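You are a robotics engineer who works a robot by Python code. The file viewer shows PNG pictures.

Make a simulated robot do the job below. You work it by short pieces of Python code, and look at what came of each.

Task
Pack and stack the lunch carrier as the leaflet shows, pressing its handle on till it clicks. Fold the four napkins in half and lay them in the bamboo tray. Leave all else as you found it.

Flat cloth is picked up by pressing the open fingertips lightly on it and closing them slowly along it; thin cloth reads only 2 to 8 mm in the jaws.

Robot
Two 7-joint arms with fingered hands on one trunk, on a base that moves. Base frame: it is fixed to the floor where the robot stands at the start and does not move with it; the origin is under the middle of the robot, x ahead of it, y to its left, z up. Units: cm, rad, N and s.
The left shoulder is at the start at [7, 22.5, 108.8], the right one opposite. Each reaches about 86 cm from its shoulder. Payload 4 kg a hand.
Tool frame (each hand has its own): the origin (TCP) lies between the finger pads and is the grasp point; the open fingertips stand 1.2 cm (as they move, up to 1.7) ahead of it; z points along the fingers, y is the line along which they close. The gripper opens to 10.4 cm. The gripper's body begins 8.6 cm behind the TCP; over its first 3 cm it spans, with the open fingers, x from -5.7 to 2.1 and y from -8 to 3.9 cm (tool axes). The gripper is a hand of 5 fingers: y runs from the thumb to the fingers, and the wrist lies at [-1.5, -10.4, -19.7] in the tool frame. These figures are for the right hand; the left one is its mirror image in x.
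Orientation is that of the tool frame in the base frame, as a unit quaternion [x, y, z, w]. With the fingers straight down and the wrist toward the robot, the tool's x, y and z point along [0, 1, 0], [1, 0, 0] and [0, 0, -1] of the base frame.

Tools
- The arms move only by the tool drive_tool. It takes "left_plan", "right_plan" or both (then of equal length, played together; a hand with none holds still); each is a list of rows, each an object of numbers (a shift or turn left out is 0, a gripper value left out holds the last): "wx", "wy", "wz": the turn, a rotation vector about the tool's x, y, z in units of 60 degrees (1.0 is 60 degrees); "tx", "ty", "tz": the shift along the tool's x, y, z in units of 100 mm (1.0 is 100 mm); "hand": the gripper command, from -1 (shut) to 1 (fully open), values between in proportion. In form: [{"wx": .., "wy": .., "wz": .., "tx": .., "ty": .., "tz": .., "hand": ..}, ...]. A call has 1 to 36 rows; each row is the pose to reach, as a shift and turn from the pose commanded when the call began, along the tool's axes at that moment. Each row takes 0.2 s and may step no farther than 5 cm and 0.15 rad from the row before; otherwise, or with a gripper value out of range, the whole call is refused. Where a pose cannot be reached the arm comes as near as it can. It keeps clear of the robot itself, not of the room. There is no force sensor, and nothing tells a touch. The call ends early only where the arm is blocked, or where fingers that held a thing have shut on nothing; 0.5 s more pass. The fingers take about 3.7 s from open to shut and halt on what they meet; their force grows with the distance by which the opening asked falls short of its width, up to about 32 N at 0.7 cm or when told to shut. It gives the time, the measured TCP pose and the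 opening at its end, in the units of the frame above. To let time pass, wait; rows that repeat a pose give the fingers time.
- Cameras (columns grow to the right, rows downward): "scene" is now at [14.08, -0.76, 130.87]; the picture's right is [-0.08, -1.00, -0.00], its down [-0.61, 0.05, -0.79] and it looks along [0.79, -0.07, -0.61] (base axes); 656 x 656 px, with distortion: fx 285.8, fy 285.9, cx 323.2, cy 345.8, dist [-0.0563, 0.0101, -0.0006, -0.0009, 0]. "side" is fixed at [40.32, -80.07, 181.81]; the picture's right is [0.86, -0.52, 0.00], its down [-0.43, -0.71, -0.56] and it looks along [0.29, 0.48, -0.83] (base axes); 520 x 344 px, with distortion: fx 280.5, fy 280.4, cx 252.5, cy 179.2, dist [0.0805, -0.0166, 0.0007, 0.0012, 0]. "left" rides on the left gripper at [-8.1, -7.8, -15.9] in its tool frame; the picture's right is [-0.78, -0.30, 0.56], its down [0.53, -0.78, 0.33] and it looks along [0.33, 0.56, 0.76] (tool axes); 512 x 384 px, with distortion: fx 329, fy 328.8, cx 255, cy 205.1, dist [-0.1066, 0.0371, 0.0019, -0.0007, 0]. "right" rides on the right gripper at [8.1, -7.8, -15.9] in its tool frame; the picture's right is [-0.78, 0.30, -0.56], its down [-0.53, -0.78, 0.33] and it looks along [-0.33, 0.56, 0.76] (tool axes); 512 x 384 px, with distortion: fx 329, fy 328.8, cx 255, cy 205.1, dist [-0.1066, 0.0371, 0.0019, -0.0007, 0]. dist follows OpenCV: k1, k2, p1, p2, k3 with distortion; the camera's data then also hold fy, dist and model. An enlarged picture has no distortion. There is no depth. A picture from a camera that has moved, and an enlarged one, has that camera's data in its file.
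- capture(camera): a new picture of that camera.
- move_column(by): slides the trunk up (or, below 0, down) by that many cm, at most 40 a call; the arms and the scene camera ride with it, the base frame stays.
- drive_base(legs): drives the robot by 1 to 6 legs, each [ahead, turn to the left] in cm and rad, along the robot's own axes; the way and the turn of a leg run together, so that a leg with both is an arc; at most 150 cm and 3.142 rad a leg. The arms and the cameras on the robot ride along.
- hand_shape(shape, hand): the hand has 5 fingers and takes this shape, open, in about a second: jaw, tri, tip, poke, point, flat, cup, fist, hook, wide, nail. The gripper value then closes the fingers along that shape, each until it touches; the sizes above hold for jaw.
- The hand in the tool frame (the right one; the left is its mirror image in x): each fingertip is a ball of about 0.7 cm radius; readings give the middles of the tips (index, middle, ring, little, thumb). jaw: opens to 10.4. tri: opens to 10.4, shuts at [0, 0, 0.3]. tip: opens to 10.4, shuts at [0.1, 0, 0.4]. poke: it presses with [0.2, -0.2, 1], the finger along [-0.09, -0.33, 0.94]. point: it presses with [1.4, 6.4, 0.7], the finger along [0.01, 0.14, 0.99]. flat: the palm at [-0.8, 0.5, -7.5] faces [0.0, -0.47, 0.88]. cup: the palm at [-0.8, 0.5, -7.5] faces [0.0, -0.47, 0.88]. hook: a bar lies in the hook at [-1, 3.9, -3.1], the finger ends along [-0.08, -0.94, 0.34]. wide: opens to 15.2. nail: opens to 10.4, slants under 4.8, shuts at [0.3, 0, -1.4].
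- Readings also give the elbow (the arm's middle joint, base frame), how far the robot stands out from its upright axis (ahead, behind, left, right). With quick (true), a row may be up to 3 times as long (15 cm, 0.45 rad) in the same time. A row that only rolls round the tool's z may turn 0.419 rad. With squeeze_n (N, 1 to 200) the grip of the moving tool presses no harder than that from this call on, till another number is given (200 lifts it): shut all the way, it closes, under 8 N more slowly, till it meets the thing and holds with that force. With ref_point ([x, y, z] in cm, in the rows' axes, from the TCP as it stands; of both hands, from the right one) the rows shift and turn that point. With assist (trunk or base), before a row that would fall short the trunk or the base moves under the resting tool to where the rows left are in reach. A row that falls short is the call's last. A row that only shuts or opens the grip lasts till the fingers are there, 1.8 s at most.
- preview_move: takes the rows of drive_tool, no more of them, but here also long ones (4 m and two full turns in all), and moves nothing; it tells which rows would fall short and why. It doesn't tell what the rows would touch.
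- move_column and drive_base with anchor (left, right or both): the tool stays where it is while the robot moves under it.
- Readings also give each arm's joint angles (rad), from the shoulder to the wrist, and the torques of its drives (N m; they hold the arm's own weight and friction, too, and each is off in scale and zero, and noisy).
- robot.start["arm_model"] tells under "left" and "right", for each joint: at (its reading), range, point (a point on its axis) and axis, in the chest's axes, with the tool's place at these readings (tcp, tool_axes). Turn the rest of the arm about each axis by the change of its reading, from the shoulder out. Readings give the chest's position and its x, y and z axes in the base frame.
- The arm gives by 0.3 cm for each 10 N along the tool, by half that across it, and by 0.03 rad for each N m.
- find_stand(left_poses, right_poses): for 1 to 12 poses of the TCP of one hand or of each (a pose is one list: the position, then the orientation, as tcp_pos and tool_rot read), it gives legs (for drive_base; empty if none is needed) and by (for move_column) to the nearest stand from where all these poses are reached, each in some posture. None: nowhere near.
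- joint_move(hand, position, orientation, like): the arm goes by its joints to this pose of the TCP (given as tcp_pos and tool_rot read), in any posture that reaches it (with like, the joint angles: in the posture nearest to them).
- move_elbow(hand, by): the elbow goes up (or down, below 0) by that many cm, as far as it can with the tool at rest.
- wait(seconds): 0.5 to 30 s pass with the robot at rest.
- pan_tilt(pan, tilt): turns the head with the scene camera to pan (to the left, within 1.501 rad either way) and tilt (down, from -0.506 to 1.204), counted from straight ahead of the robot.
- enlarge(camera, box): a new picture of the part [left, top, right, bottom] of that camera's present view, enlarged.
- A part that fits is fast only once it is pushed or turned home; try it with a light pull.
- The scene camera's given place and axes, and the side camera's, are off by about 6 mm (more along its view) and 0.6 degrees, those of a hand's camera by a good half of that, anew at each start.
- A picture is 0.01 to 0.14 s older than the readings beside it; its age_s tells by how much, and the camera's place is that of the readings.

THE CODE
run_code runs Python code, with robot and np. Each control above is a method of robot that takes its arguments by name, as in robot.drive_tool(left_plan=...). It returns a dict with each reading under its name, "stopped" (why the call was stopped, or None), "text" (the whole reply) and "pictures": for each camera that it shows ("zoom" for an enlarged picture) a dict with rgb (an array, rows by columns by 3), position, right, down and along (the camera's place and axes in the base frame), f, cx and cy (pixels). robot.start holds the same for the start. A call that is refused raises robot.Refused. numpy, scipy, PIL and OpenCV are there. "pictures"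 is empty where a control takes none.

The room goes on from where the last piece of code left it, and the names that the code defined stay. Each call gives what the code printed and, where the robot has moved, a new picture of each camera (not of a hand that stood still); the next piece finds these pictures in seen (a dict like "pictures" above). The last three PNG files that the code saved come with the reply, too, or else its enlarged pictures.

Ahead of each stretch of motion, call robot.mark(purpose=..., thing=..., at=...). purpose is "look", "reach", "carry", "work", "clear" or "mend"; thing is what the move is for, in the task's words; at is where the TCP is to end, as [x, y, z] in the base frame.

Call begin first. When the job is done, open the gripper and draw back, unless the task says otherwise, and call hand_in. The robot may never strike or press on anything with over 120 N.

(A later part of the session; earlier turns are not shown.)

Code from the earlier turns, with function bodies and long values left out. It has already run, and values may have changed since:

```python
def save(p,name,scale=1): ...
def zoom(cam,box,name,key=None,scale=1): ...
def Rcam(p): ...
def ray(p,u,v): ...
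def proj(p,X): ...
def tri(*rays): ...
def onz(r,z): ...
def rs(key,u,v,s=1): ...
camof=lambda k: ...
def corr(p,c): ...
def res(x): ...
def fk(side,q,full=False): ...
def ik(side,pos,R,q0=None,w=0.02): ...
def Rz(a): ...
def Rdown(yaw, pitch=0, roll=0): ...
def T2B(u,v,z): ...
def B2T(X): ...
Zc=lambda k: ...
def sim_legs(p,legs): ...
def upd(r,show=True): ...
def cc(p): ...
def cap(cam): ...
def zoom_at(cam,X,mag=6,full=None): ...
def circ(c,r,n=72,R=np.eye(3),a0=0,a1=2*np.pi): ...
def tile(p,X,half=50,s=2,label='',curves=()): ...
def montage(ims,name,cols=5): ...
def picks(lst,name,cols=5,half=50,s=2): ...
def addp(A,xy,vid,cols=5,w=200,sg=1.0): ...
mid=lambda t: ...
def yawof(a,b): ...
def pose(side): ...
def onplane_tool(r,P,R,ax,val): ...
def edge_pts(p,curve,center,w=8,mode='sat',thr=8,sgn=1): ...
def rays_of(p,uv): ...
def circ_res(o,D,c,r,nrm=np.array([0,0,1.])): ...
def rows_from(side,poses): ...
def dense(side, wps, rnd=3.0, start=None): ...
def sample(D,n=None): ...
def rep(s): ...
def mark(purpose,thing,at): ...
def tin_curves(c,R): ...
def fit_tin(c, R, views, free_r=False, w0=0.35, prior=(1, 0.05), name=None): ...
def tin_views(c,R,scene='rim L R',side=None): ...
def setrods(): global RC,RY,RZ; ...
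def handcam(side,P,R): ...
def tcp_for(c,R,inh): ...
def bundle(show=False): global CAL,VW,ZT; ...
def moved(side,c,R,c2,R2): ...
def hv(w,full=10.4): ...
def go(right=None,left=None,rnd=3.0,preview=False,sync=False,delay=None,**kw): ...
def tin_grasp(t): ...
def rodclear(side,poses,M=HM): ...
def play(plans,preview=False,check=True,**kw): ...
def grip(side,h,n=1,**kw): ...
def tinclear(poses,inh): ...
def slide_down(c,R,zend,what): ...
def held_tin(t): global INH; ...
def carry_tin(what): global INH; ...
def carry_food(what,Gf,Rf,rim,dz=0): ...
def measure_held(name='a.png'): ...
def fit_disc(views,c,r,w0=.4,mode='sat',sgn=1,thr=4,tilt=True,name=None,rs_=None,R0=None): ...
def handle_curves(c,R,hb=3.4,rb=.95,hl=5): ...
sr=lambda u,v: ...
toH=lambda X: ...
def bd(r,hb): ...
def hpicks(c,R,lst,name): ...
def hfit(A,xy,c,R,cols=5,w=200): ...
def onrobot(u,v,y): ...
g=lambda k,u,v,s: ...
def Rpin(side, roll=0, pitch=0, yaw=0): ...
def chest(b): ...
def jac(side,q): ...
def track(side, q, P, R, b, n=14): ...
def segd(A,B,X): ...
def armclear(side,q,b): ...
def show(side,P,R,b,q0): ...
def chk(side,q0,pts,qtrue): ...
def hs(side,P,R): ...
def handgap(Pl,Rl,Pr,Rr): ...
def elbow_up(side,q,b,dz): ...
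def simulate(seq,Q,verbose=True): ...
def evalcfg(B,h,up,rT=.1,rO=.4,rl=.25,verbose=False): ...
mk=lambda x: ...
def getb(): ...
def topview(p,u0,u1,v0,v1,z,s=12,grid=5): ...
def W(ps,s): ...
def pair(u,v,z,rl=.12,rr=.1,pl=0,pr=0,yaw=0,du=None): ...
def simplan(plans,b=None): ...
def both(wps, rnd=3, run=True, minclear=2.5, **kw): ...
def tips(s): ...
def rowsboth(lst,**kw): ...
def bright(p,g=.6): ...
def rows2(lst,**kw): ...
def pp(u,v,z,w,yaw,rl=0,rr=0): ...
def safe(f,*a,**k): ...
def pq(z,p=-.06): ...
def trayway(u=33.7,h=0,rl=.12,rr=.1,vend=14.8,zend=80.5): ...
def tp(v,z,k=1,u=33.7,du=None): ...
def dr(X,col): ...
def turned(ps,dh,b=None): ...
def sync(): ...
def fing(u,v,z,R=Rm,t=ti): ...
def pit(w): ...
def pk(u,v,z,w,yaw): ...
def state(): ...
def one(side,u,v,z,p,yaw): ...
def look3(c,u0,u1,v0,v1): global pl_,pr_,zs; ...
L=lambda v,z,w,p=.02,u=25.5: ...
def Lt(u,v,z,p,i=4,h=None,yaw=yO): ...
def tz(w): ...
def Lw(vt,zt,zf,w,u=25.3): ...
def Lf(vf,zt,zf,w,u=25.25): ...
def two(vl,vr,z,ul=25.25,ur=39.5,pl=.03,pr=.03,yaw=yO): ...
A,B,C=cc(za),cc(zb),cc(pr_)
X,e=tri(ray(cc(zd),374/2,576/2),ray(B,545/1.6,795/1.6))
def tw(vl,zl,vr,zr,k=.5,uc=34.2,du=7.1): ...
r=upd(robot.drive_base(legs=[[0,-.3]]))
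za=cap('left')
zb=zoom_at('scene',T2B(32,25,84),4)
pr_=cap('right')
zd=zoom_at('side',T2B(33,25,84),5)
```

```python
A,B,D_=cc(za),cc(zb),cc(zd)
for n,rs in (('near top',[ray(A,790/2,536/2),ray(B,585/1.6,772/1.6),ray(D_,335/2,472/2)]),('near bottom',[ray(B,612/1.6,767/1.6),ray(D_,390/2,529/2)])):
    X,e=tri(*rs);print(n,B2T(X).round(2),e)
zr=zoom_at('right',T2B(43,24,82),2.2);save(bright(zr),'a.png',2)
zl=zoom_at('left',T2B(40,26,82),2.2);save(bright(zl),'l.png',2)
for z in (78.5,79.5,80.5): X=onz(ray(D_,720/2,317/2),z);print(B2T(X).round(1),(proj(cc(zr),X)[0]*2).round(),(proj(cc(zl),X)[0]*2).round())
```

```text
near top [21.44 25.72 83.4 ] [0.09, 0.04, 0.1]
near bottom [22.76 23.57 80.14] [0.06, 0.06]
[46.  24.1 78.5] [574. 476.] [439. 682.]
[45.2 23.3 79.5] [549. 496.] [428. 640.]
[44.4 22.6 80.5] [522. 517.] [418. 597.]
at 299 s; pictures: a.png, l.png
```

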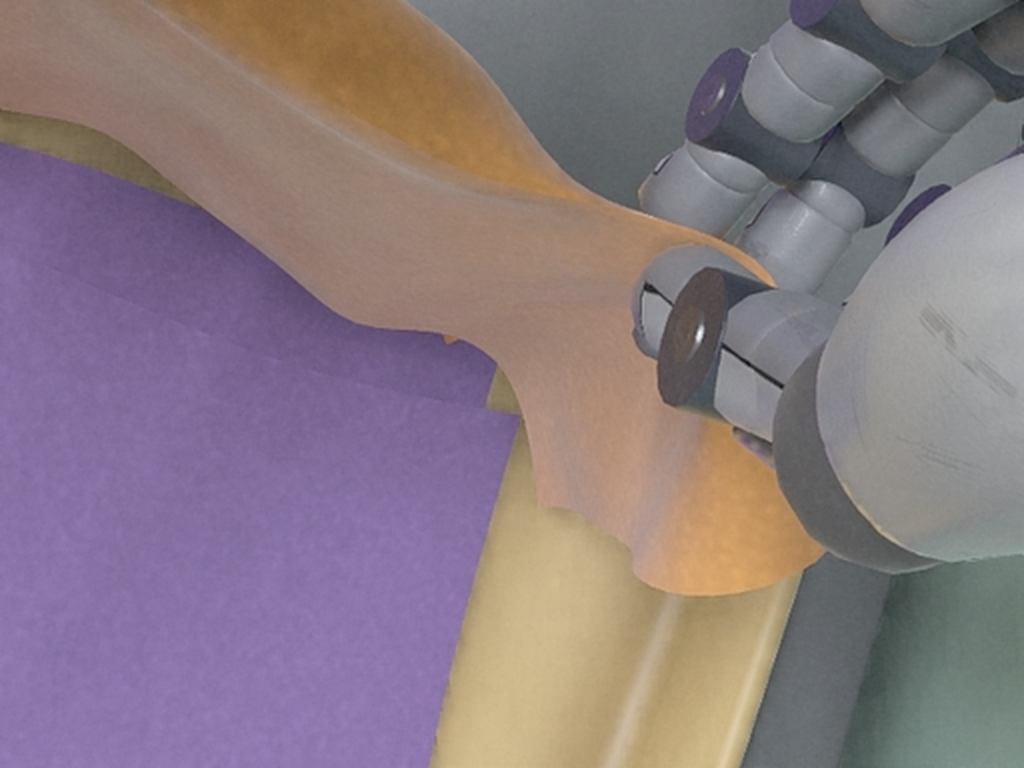

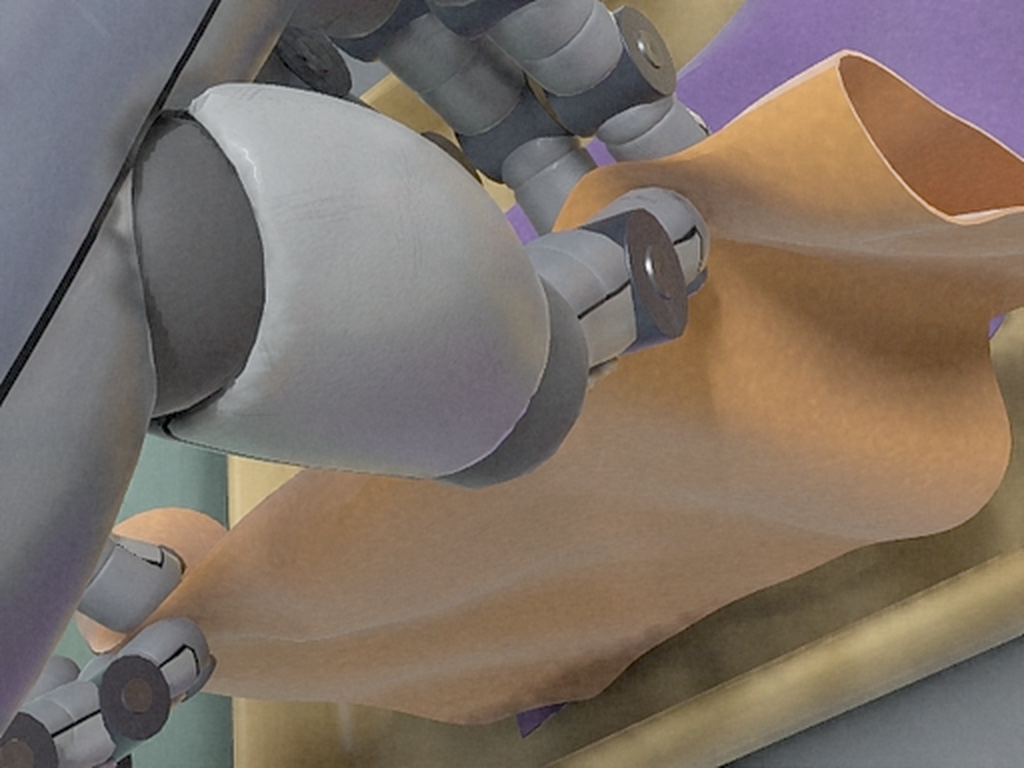

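```python
safe(both,[(tw(25.2,90.8,25.8,91),-1,1.0),(tw(22.0,89.2,25.6,90.8),-1,1.0),(tw(25.3,88.2,26.0,90.6),-1,1.0)],rnd=1.2)
def look4():
    global za,zb,pr_,zd
    za=cap('left');zb=zoom_at('scene',T2B(32,22,82),4);pr_=cap('right');zd=zoom_at('side',T2B(33,21,81),5)
    save(bright(za),'l.png',2);save(bright(zb),'b.png',1.6);save(bright(zd),'d.png',2)
look4()
```

```text
sim left clear 31.8 margin (0.42, 2) j6min 0.66 err 0.0 q [ 1.2   0.1  -1.65  1.49  1.2  -0.66 -0.08]
  sim right clear 7.5 margin (0.74, 6) j6min 1.19 err 0.0 q [ 1.29  0.65 -1.48  1.21  1.9  -1.19 -1.21]
  hand gap 6.1
left t 301.3 at [85.63  6.93 88.24] err [0.004 0.01  0.04 ] rot err [-0.001 -0.003 -0.002] open 0.68 q [1.201, 0.101, -1.649, 1.497, 1.201, -0.66, -0.079] chest z 123.58
right t 301.3 at [99.03 10.61 90.63] err [-0.096 -0.003  0.03 ] rot err [0.001 0.003 0.001] open 0.43 q [1.285, 0.651, -1.463, 1.215, 1.894, -1.201, -1.211] chest z 123.58
at 302 s; pictures: scene, right, left, side, l.png, b.png, d.png
```

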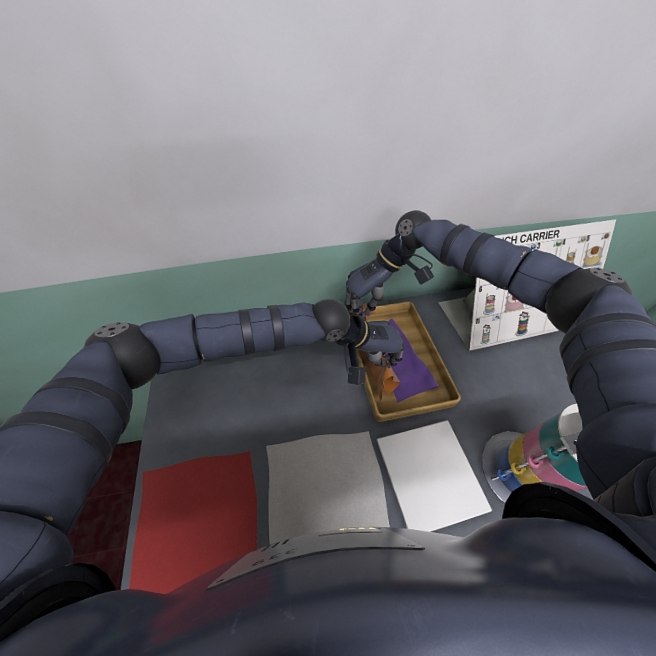

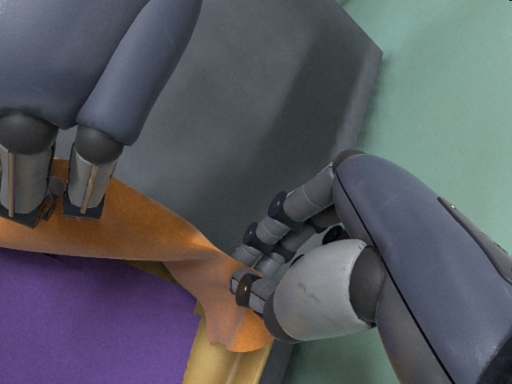

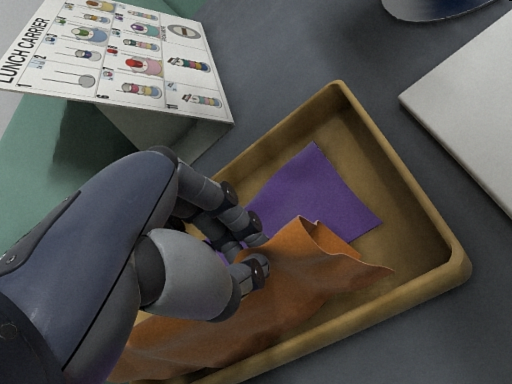

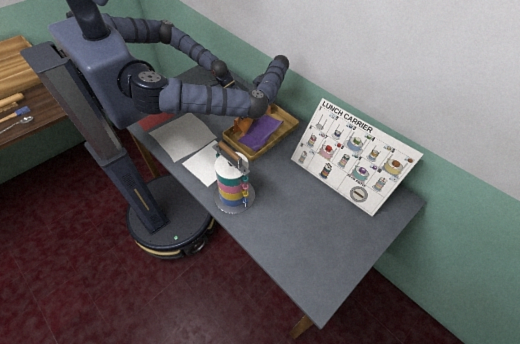

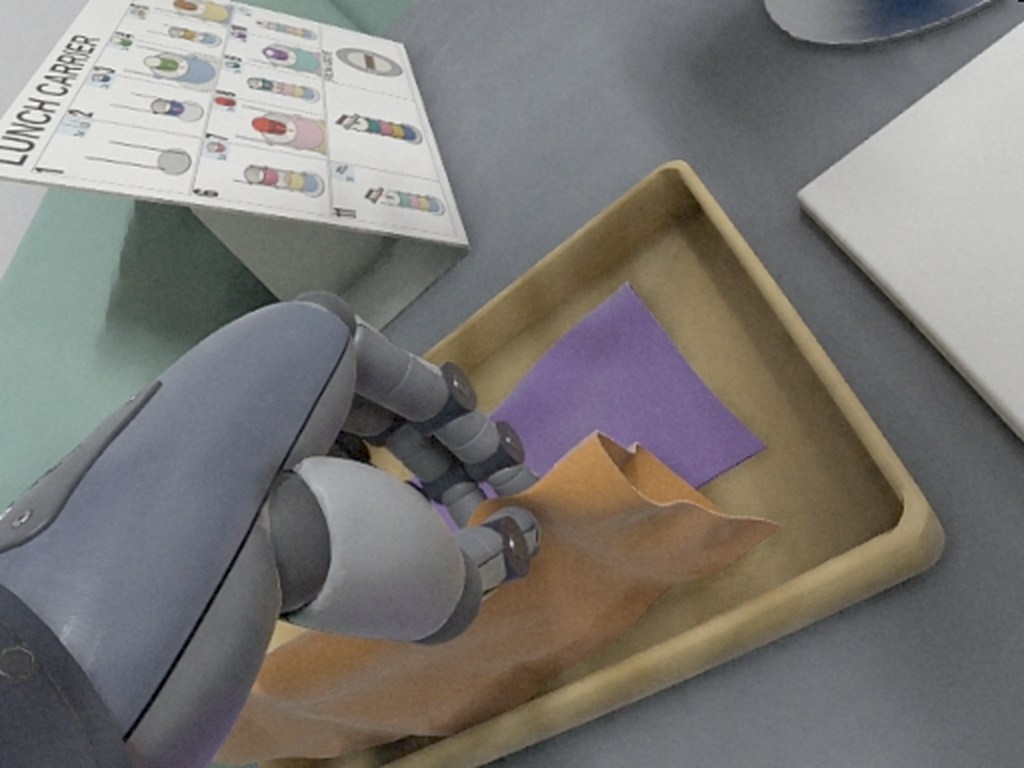

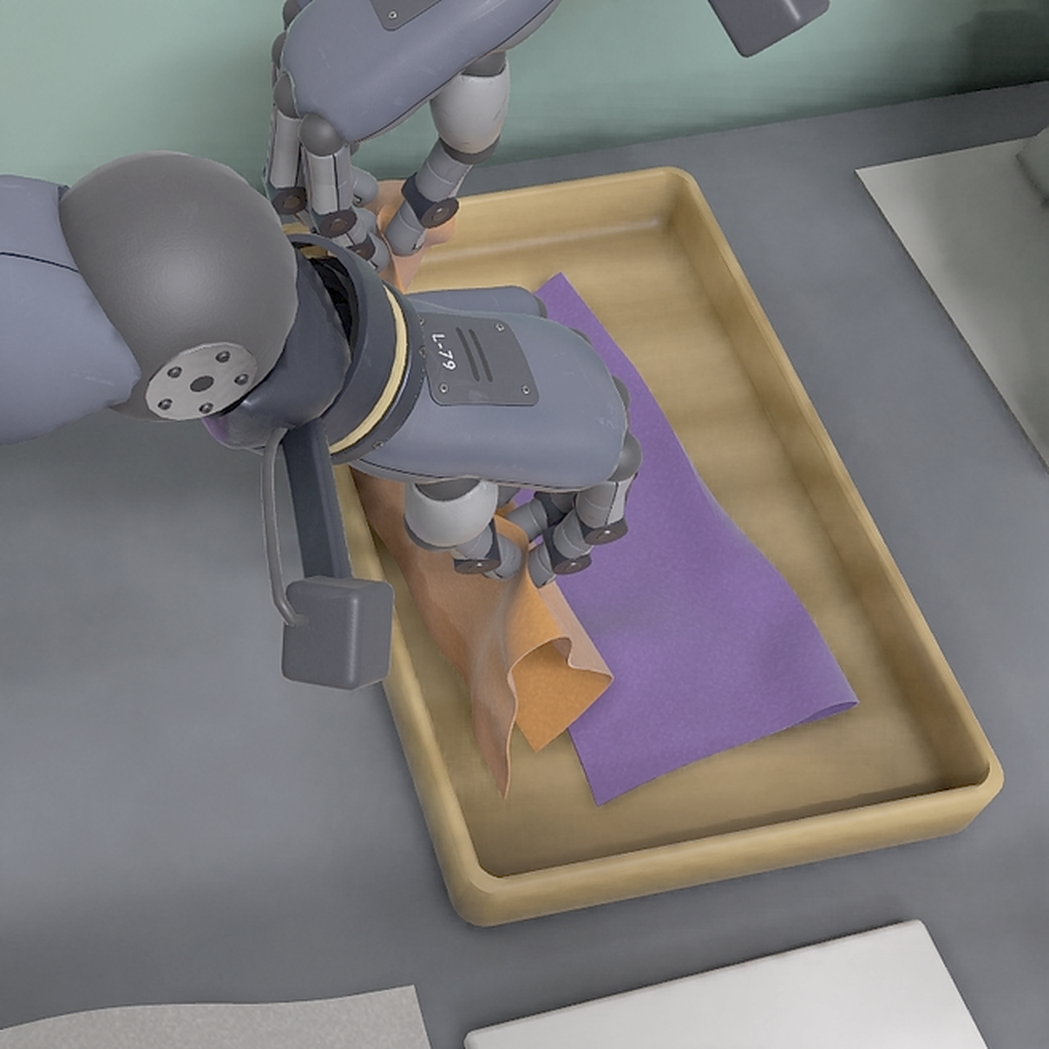

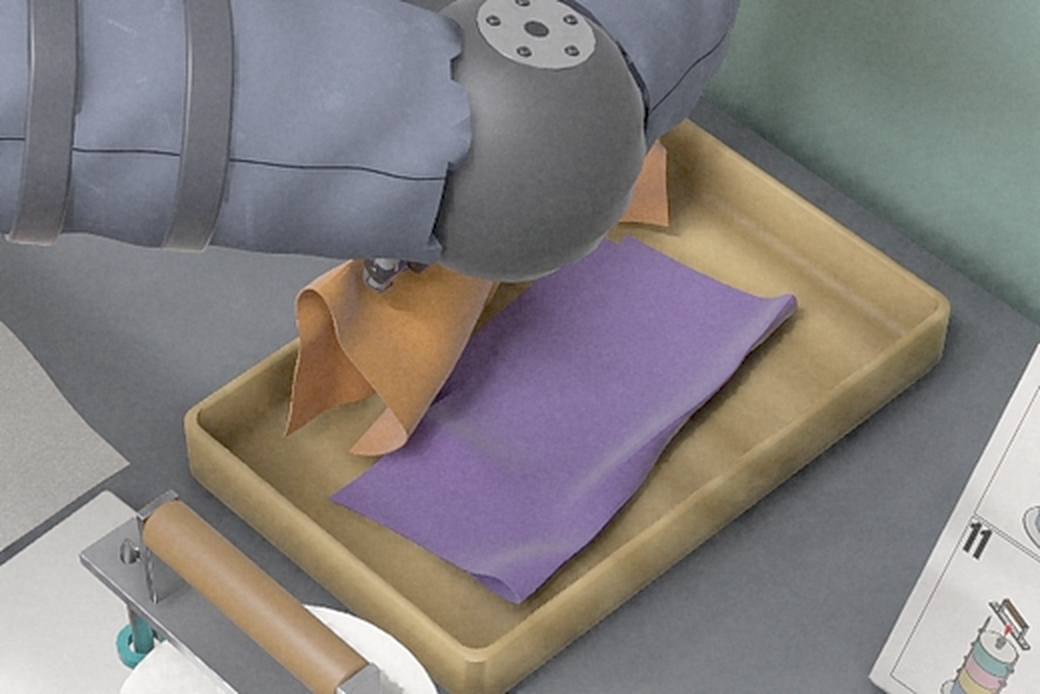

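```python
uc=35.1
safe(both,[(tw(24.6,87.7,25,90.2,.5,uc),-1,.9),(tw(23,86.6,22.8,88.7,.6,uc),-1,1.1),(tw(20.3,84.9,19,86,.8,uc),-1,1.2),(tw(17.5,83,15.6,83.4,1,uc),-1,1.1),(tw(15.3,81.6,13.2,81.6,1,uc),-1,.9)],rnd=1.5)
look4();save(bright(pr_),'l.png',2)
```

```text
sim left clear 30.9 margin (0.19, 2) j6min 0.5 err 0.0 q [ 1.   -0.22 -1.59  0.93  1.55 -0.51 -0.78]
  sim right clear 5.0 margin (0.8, 6) j6min 1.15 err 0.0 q [ 1.16  0.68 -1.47  0.9   1.89 -1.16 -1.45]
  hand gap 6.4
left t 305.6 at [88.63 -2.68 81.64] err [ 0.004 -0.021  0.04 ] rot err [-0.003  0.001  0.002] open 0.68 q [0.991, -0.213, -1.573, 0.939, 1.522, -0.511, -0.768] chest z 123.57
right t 305.6 at [102.74  -1.66  81.58] err [-0.052  0.026 -0.02 ] rot err [-0.003  0.003  0.   ] open 0.43 q [1.175, 0.681, -1.501, 0.904, 1.904, -1.147, -1.445] chest z 123.57
at 306 s; pictures: scene, right, left, side, b.png, d.png, l.png
```

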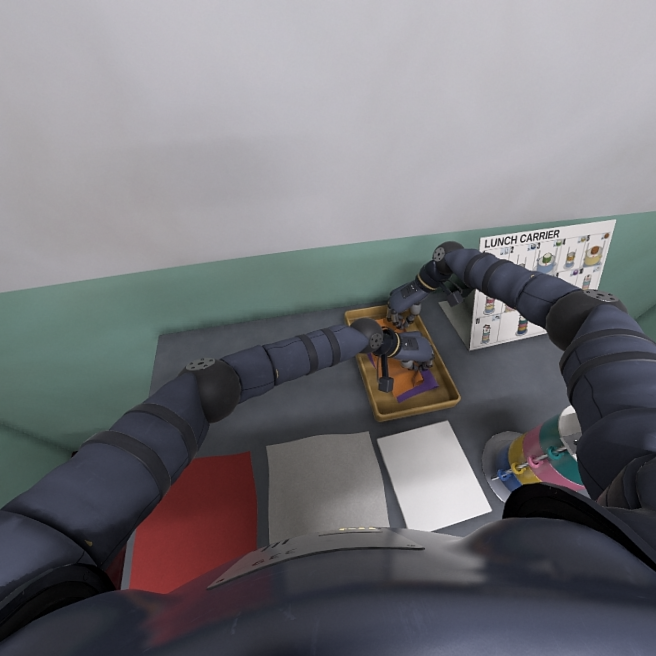

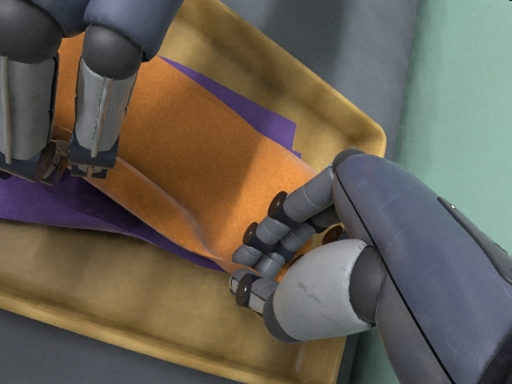

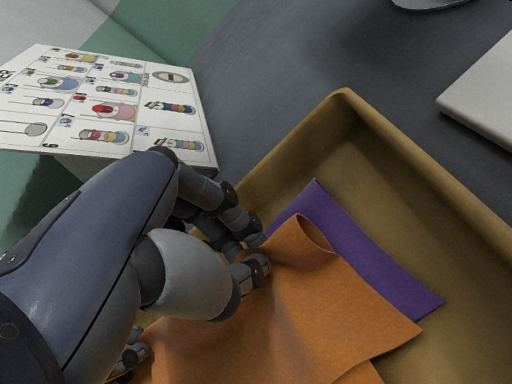

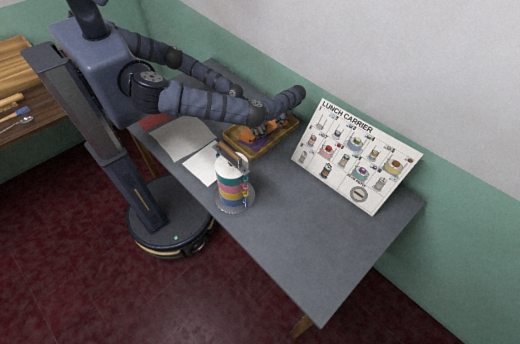

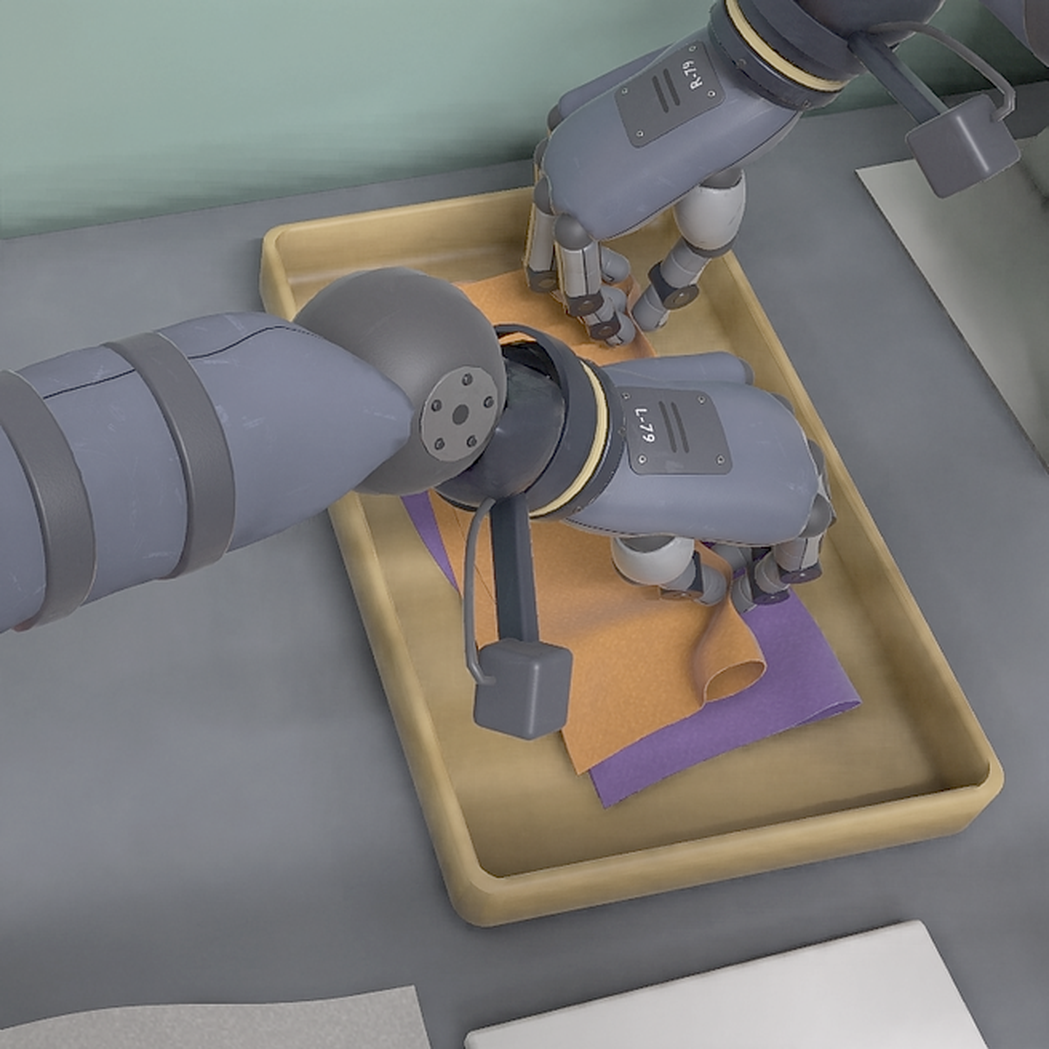

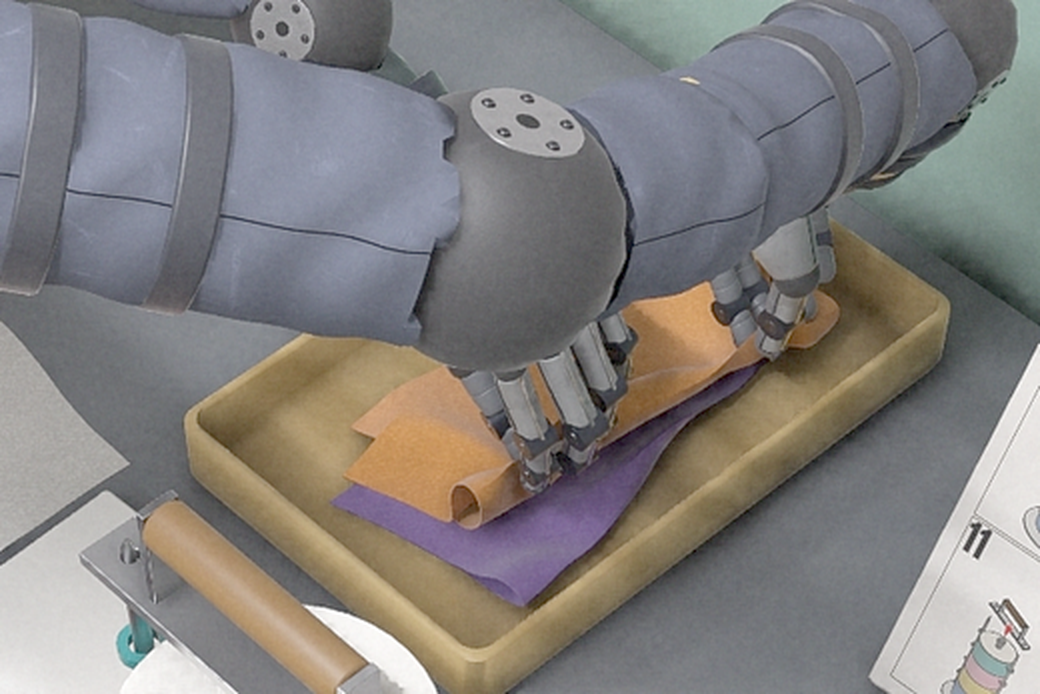

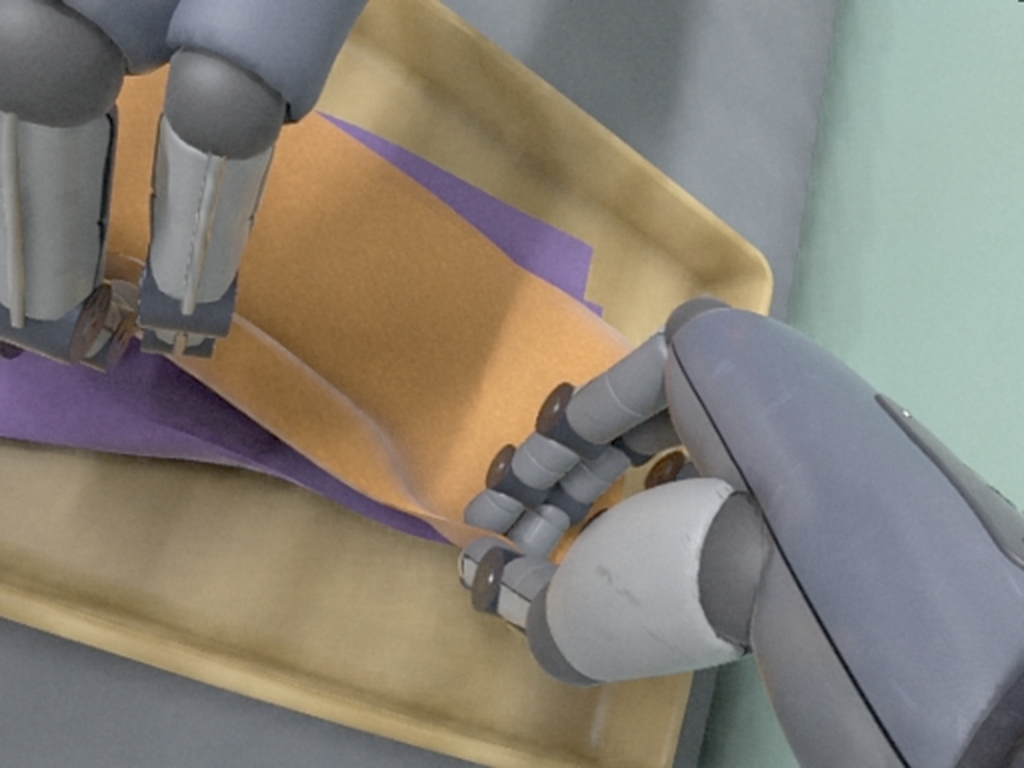

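```python
montage([topview(bright(p),16,52,5,31,79,s=16,grid=5)[0] for p in (za,pr_,zb,zd)],'t.png',4)
z=zoom_at('left',T2B(25,20,79.5),2);save(bright(z),'a.png',2)
z2=zoom_at('side',T2B(25,20,79.5),6);save(bright(z2),'b.png',2)
print(tips('left').round(1))
```

```text
[[27.4 14.1 81.6]
 [29.1 14.1 81.7]
 [30.7 14.4 82.1]
 [32.1 14.5 83.6]
 [28.  15.5 81.7]]
at 306 s; pictures: t.png, a.png, b.png
```

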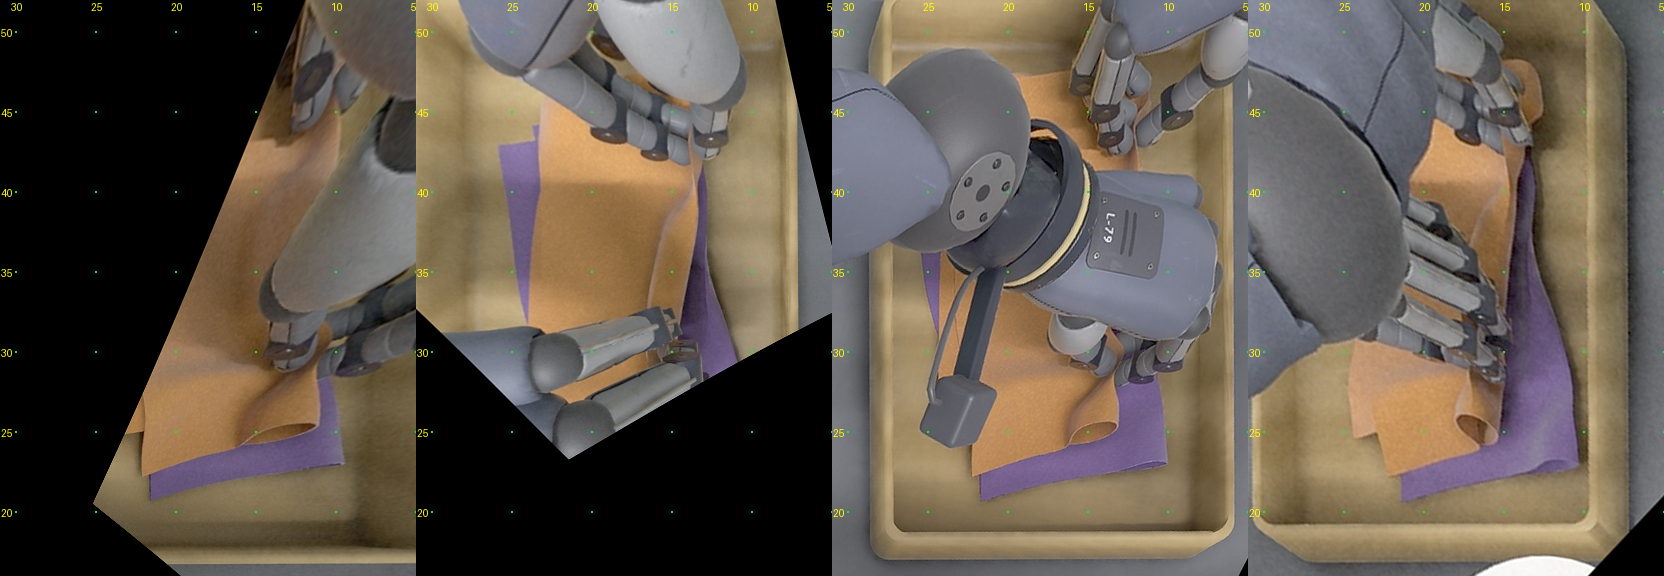

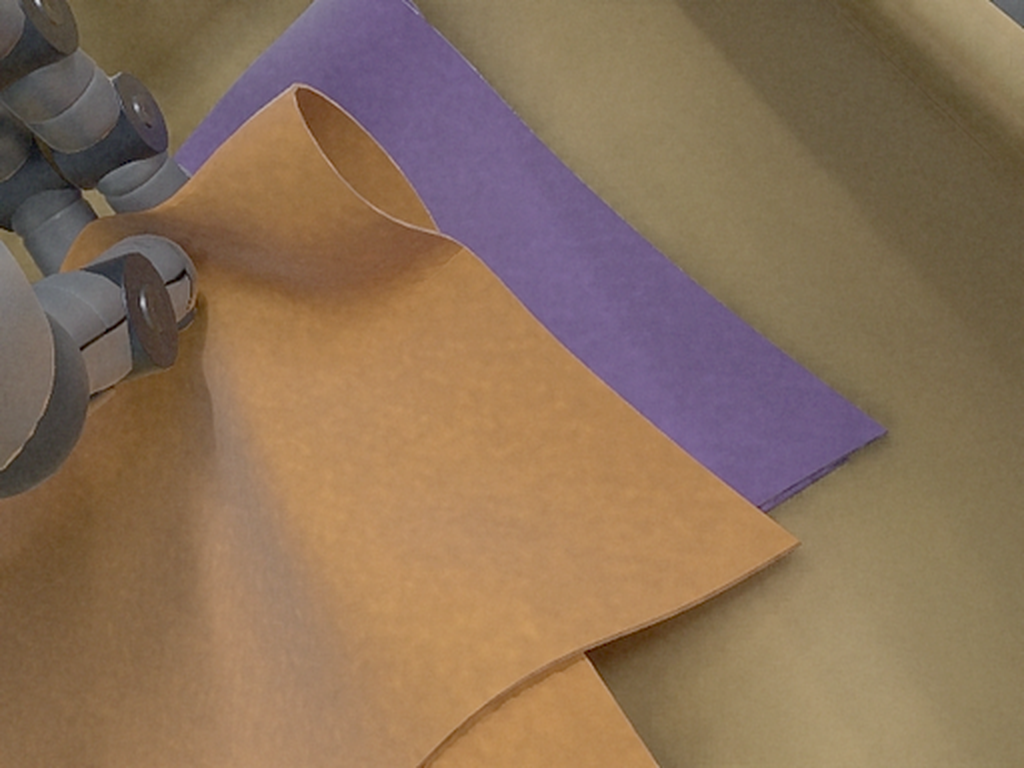

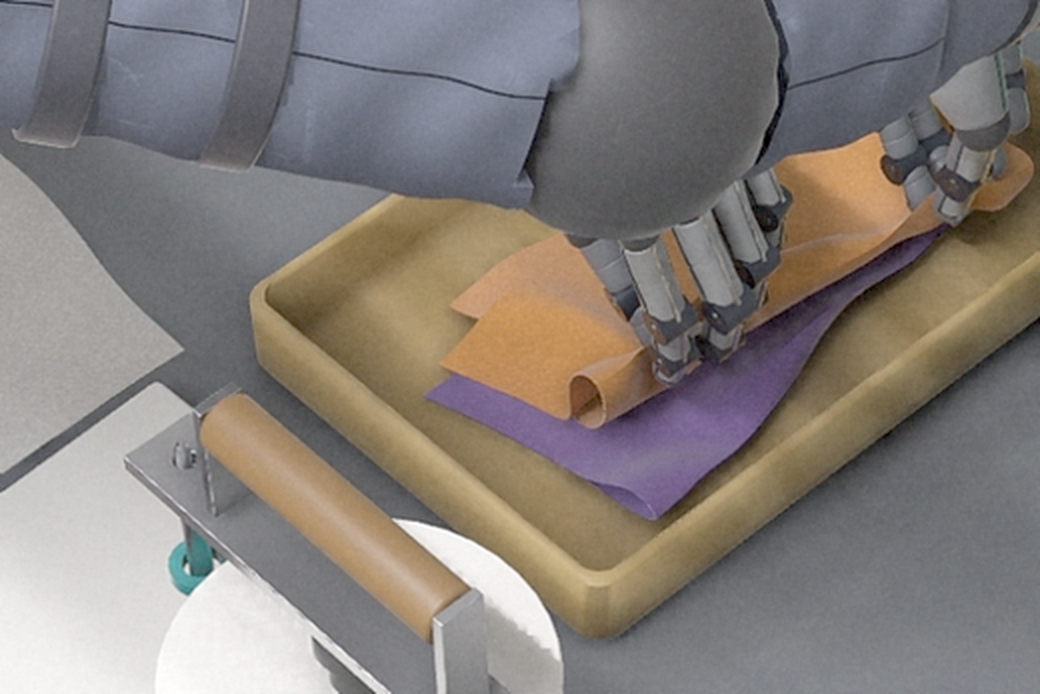

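```python
mark('mend','orange napkin: even the near corners',W(tw(17.3,81.6,13.4,81.6,1,uc),'left')[0])
safe(both,[(tw(17,85,14.8,84.3,1,uc),-1,1.2),(tw(19.8,88.6,17.5,87,.8,uc),-1,1.2),(tw(24.2,88.6,19.3,87.4,.6,uc+.2),-1,1.2)],rnd=2)
look4()
```

```text
sim left clear 31.0 margin (0.2, 2) j6min 0.52 err 0.0 q [ 1.17  0.03 -1.55  1.28  1.62 -0.76 -0.73]
  sim right clear 5.2 margin (0.85, 6) j6min 1.06 err 0.0 q [ 1.24  0.76 -1.49  1.18  1.89 -1.06 -1.11]
  hand gap 5.9
left t 308.5 at [87.21  6.15 88.61] err [-0.071 -0.009  0.01 ] rot err [0.004 0.003 0.   ] open 0.68 q [1.168, 0.033, -1.55, 1.281, 1.62, -0.764, -0.728] chest z 123.62
right t 308.5 at [101.25   4.28  87.42] err [-0.048  0.049  0.02 ] rot err [ 0.002  0.003 -0.001] open 0.41 q [1.244, 0.756, -1.499, 1.183, 1.892, -1.065, -1.114] chest z 123.62
at 309 s; pictures: scene, right, left, side, l.png, b.png, d.png
```

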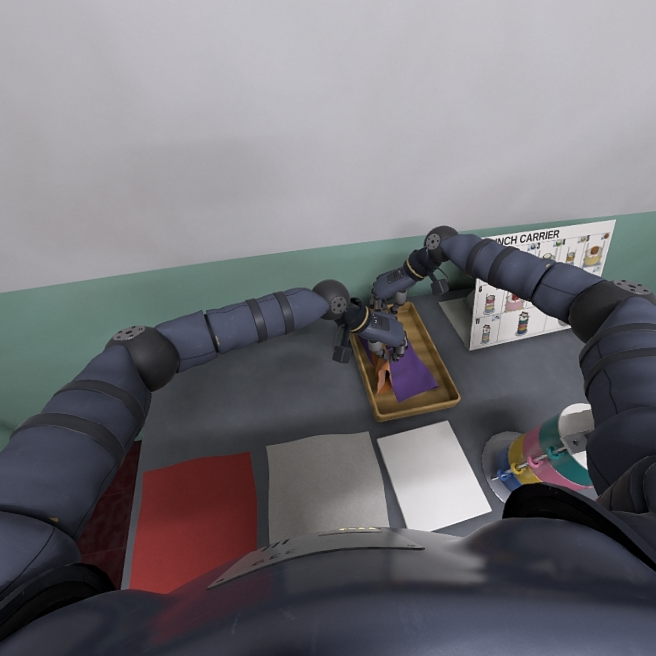

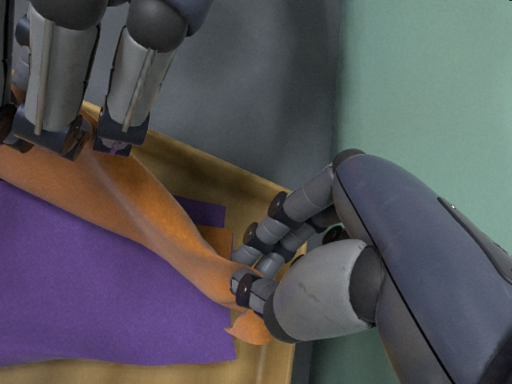

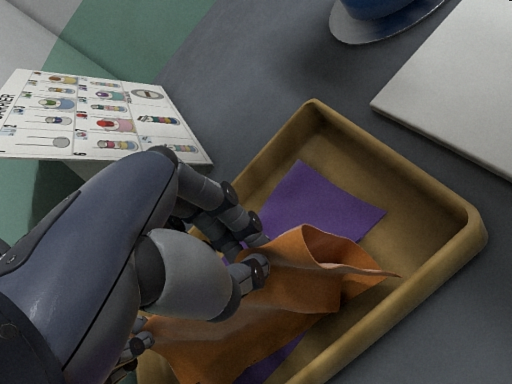

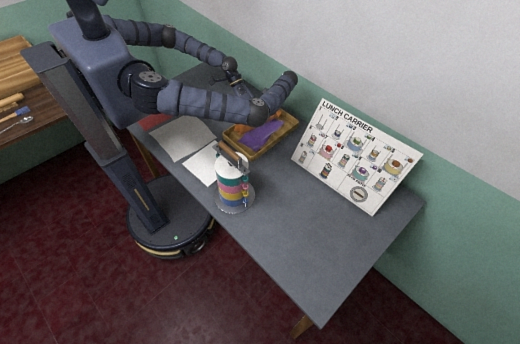

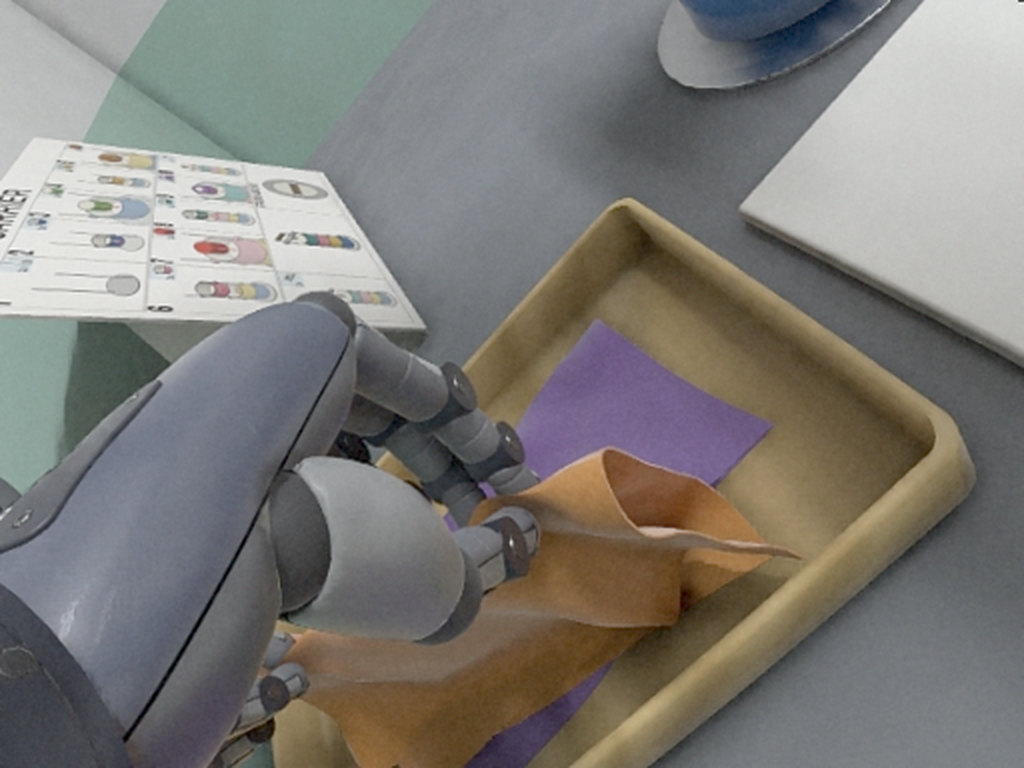

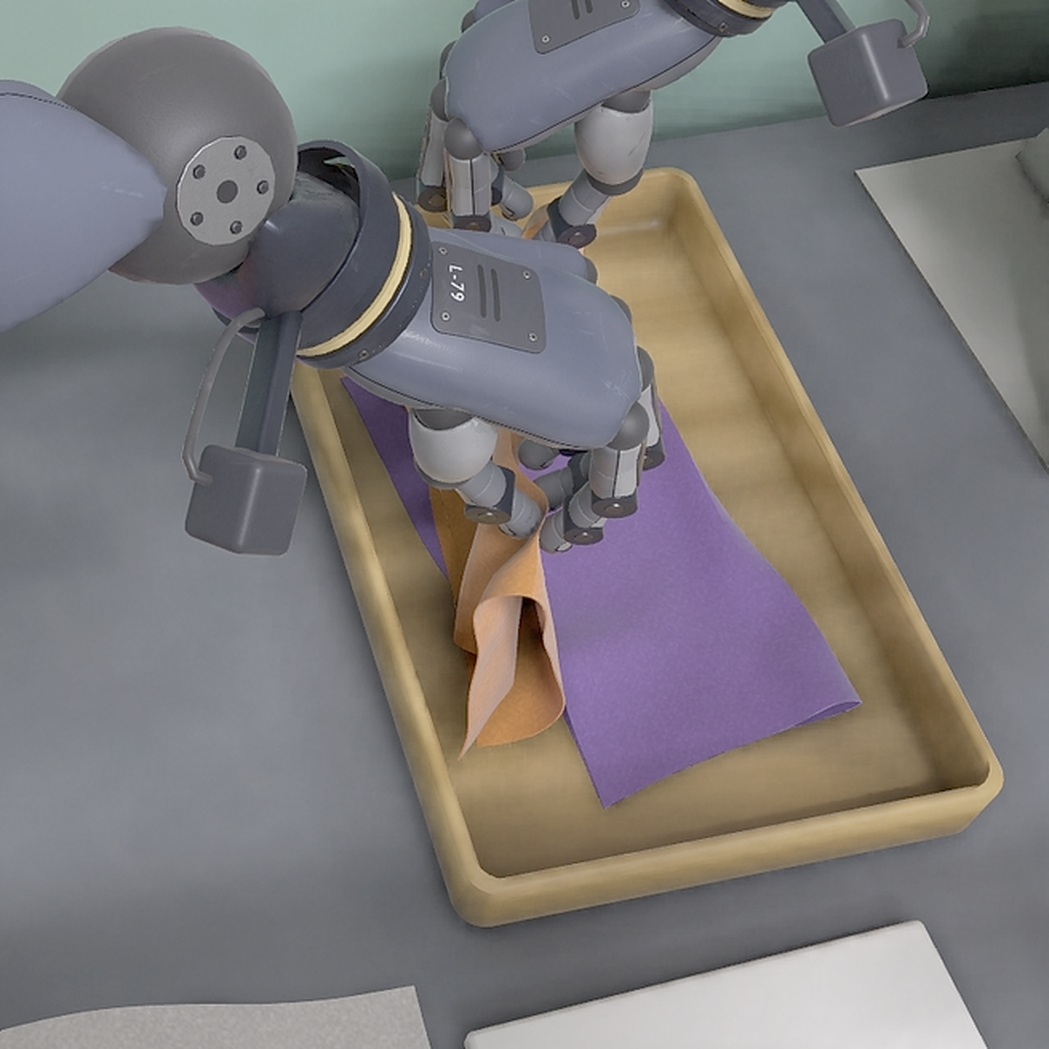

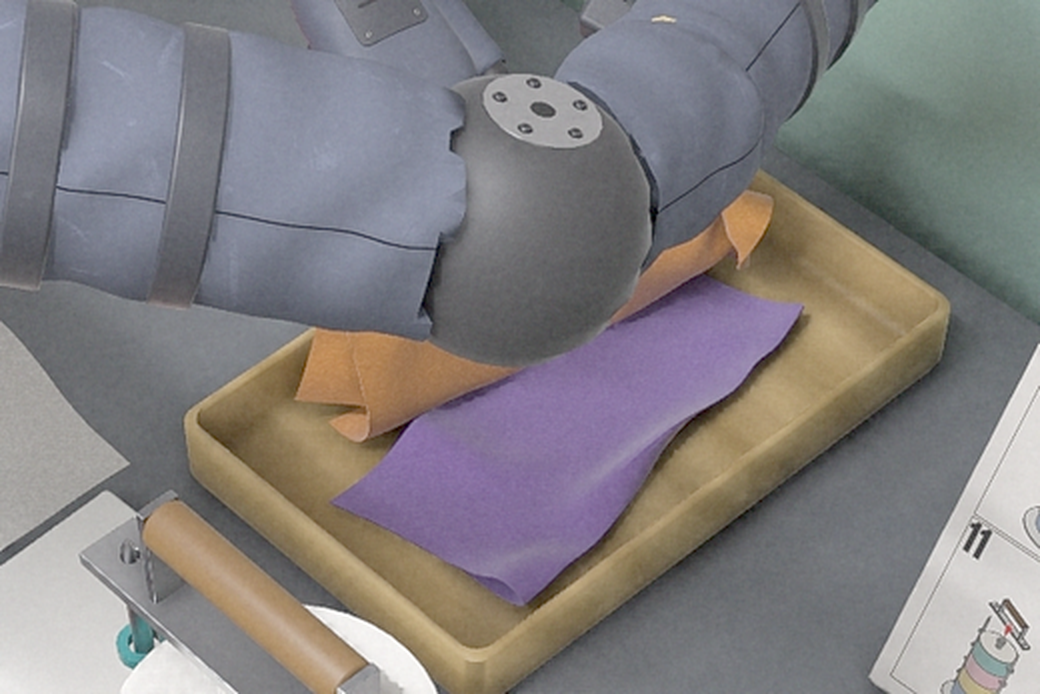

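```python
safe(both,[(tw(23.6,87.5,18.4,86.6,.7,uc+.3),-1,.9),(tw(22.2,86.2,17,85.4,.8,uc+.3),-1,1.0),(tw(19.8,84.1,15.2,83.6,1,uc+.3),-1,1.0),(tw(17.7,81.8,13.5,81.7,1,uc+.3),-1,.9)],rnd=1.5)
look4()
montage([topview(bright(p),16,52,5,31,79,s=16,grid=5)[0] for p in (za,pr_,zb,zd)],'t.png',4)
```

```text
sim left clear 32.6 margin (0.24, 2) j6min 0.61 err 0.0 q [ 0.98 -0.16 -1.51  0.95  1.66 -0.61 -1.  ]
  sim right clear 5.0 margin (0.91, 4) j6min 1.06 err 0.0 q [ 1.17  0.7  -1.51  0.95  1.9  -1.09 -1.33]
  hand gap 6.5
left t 311.4 at [88.58 -0.19 81.8 ] err [-0.056  0.009  0.   ] rot err [-0.     0.003 -0.003] open 0.68 q [0.986, -0.162, -1.513, 0.949, 1.656, -0.618, -1.0] chest z 123.55
right t 311.4 at [102.75  -1.32  81.71] err [-0.037  0.06   0.01 ] rot err [-0.     0.005 -0.006] open 0.41 q [1.166, 0.703, -1.487, 0.951, 1.878, -1.1, -1.321] chest z 123.55
at 311 s; pictures: scene, right, left, side, b.png, d.png, t.png
```

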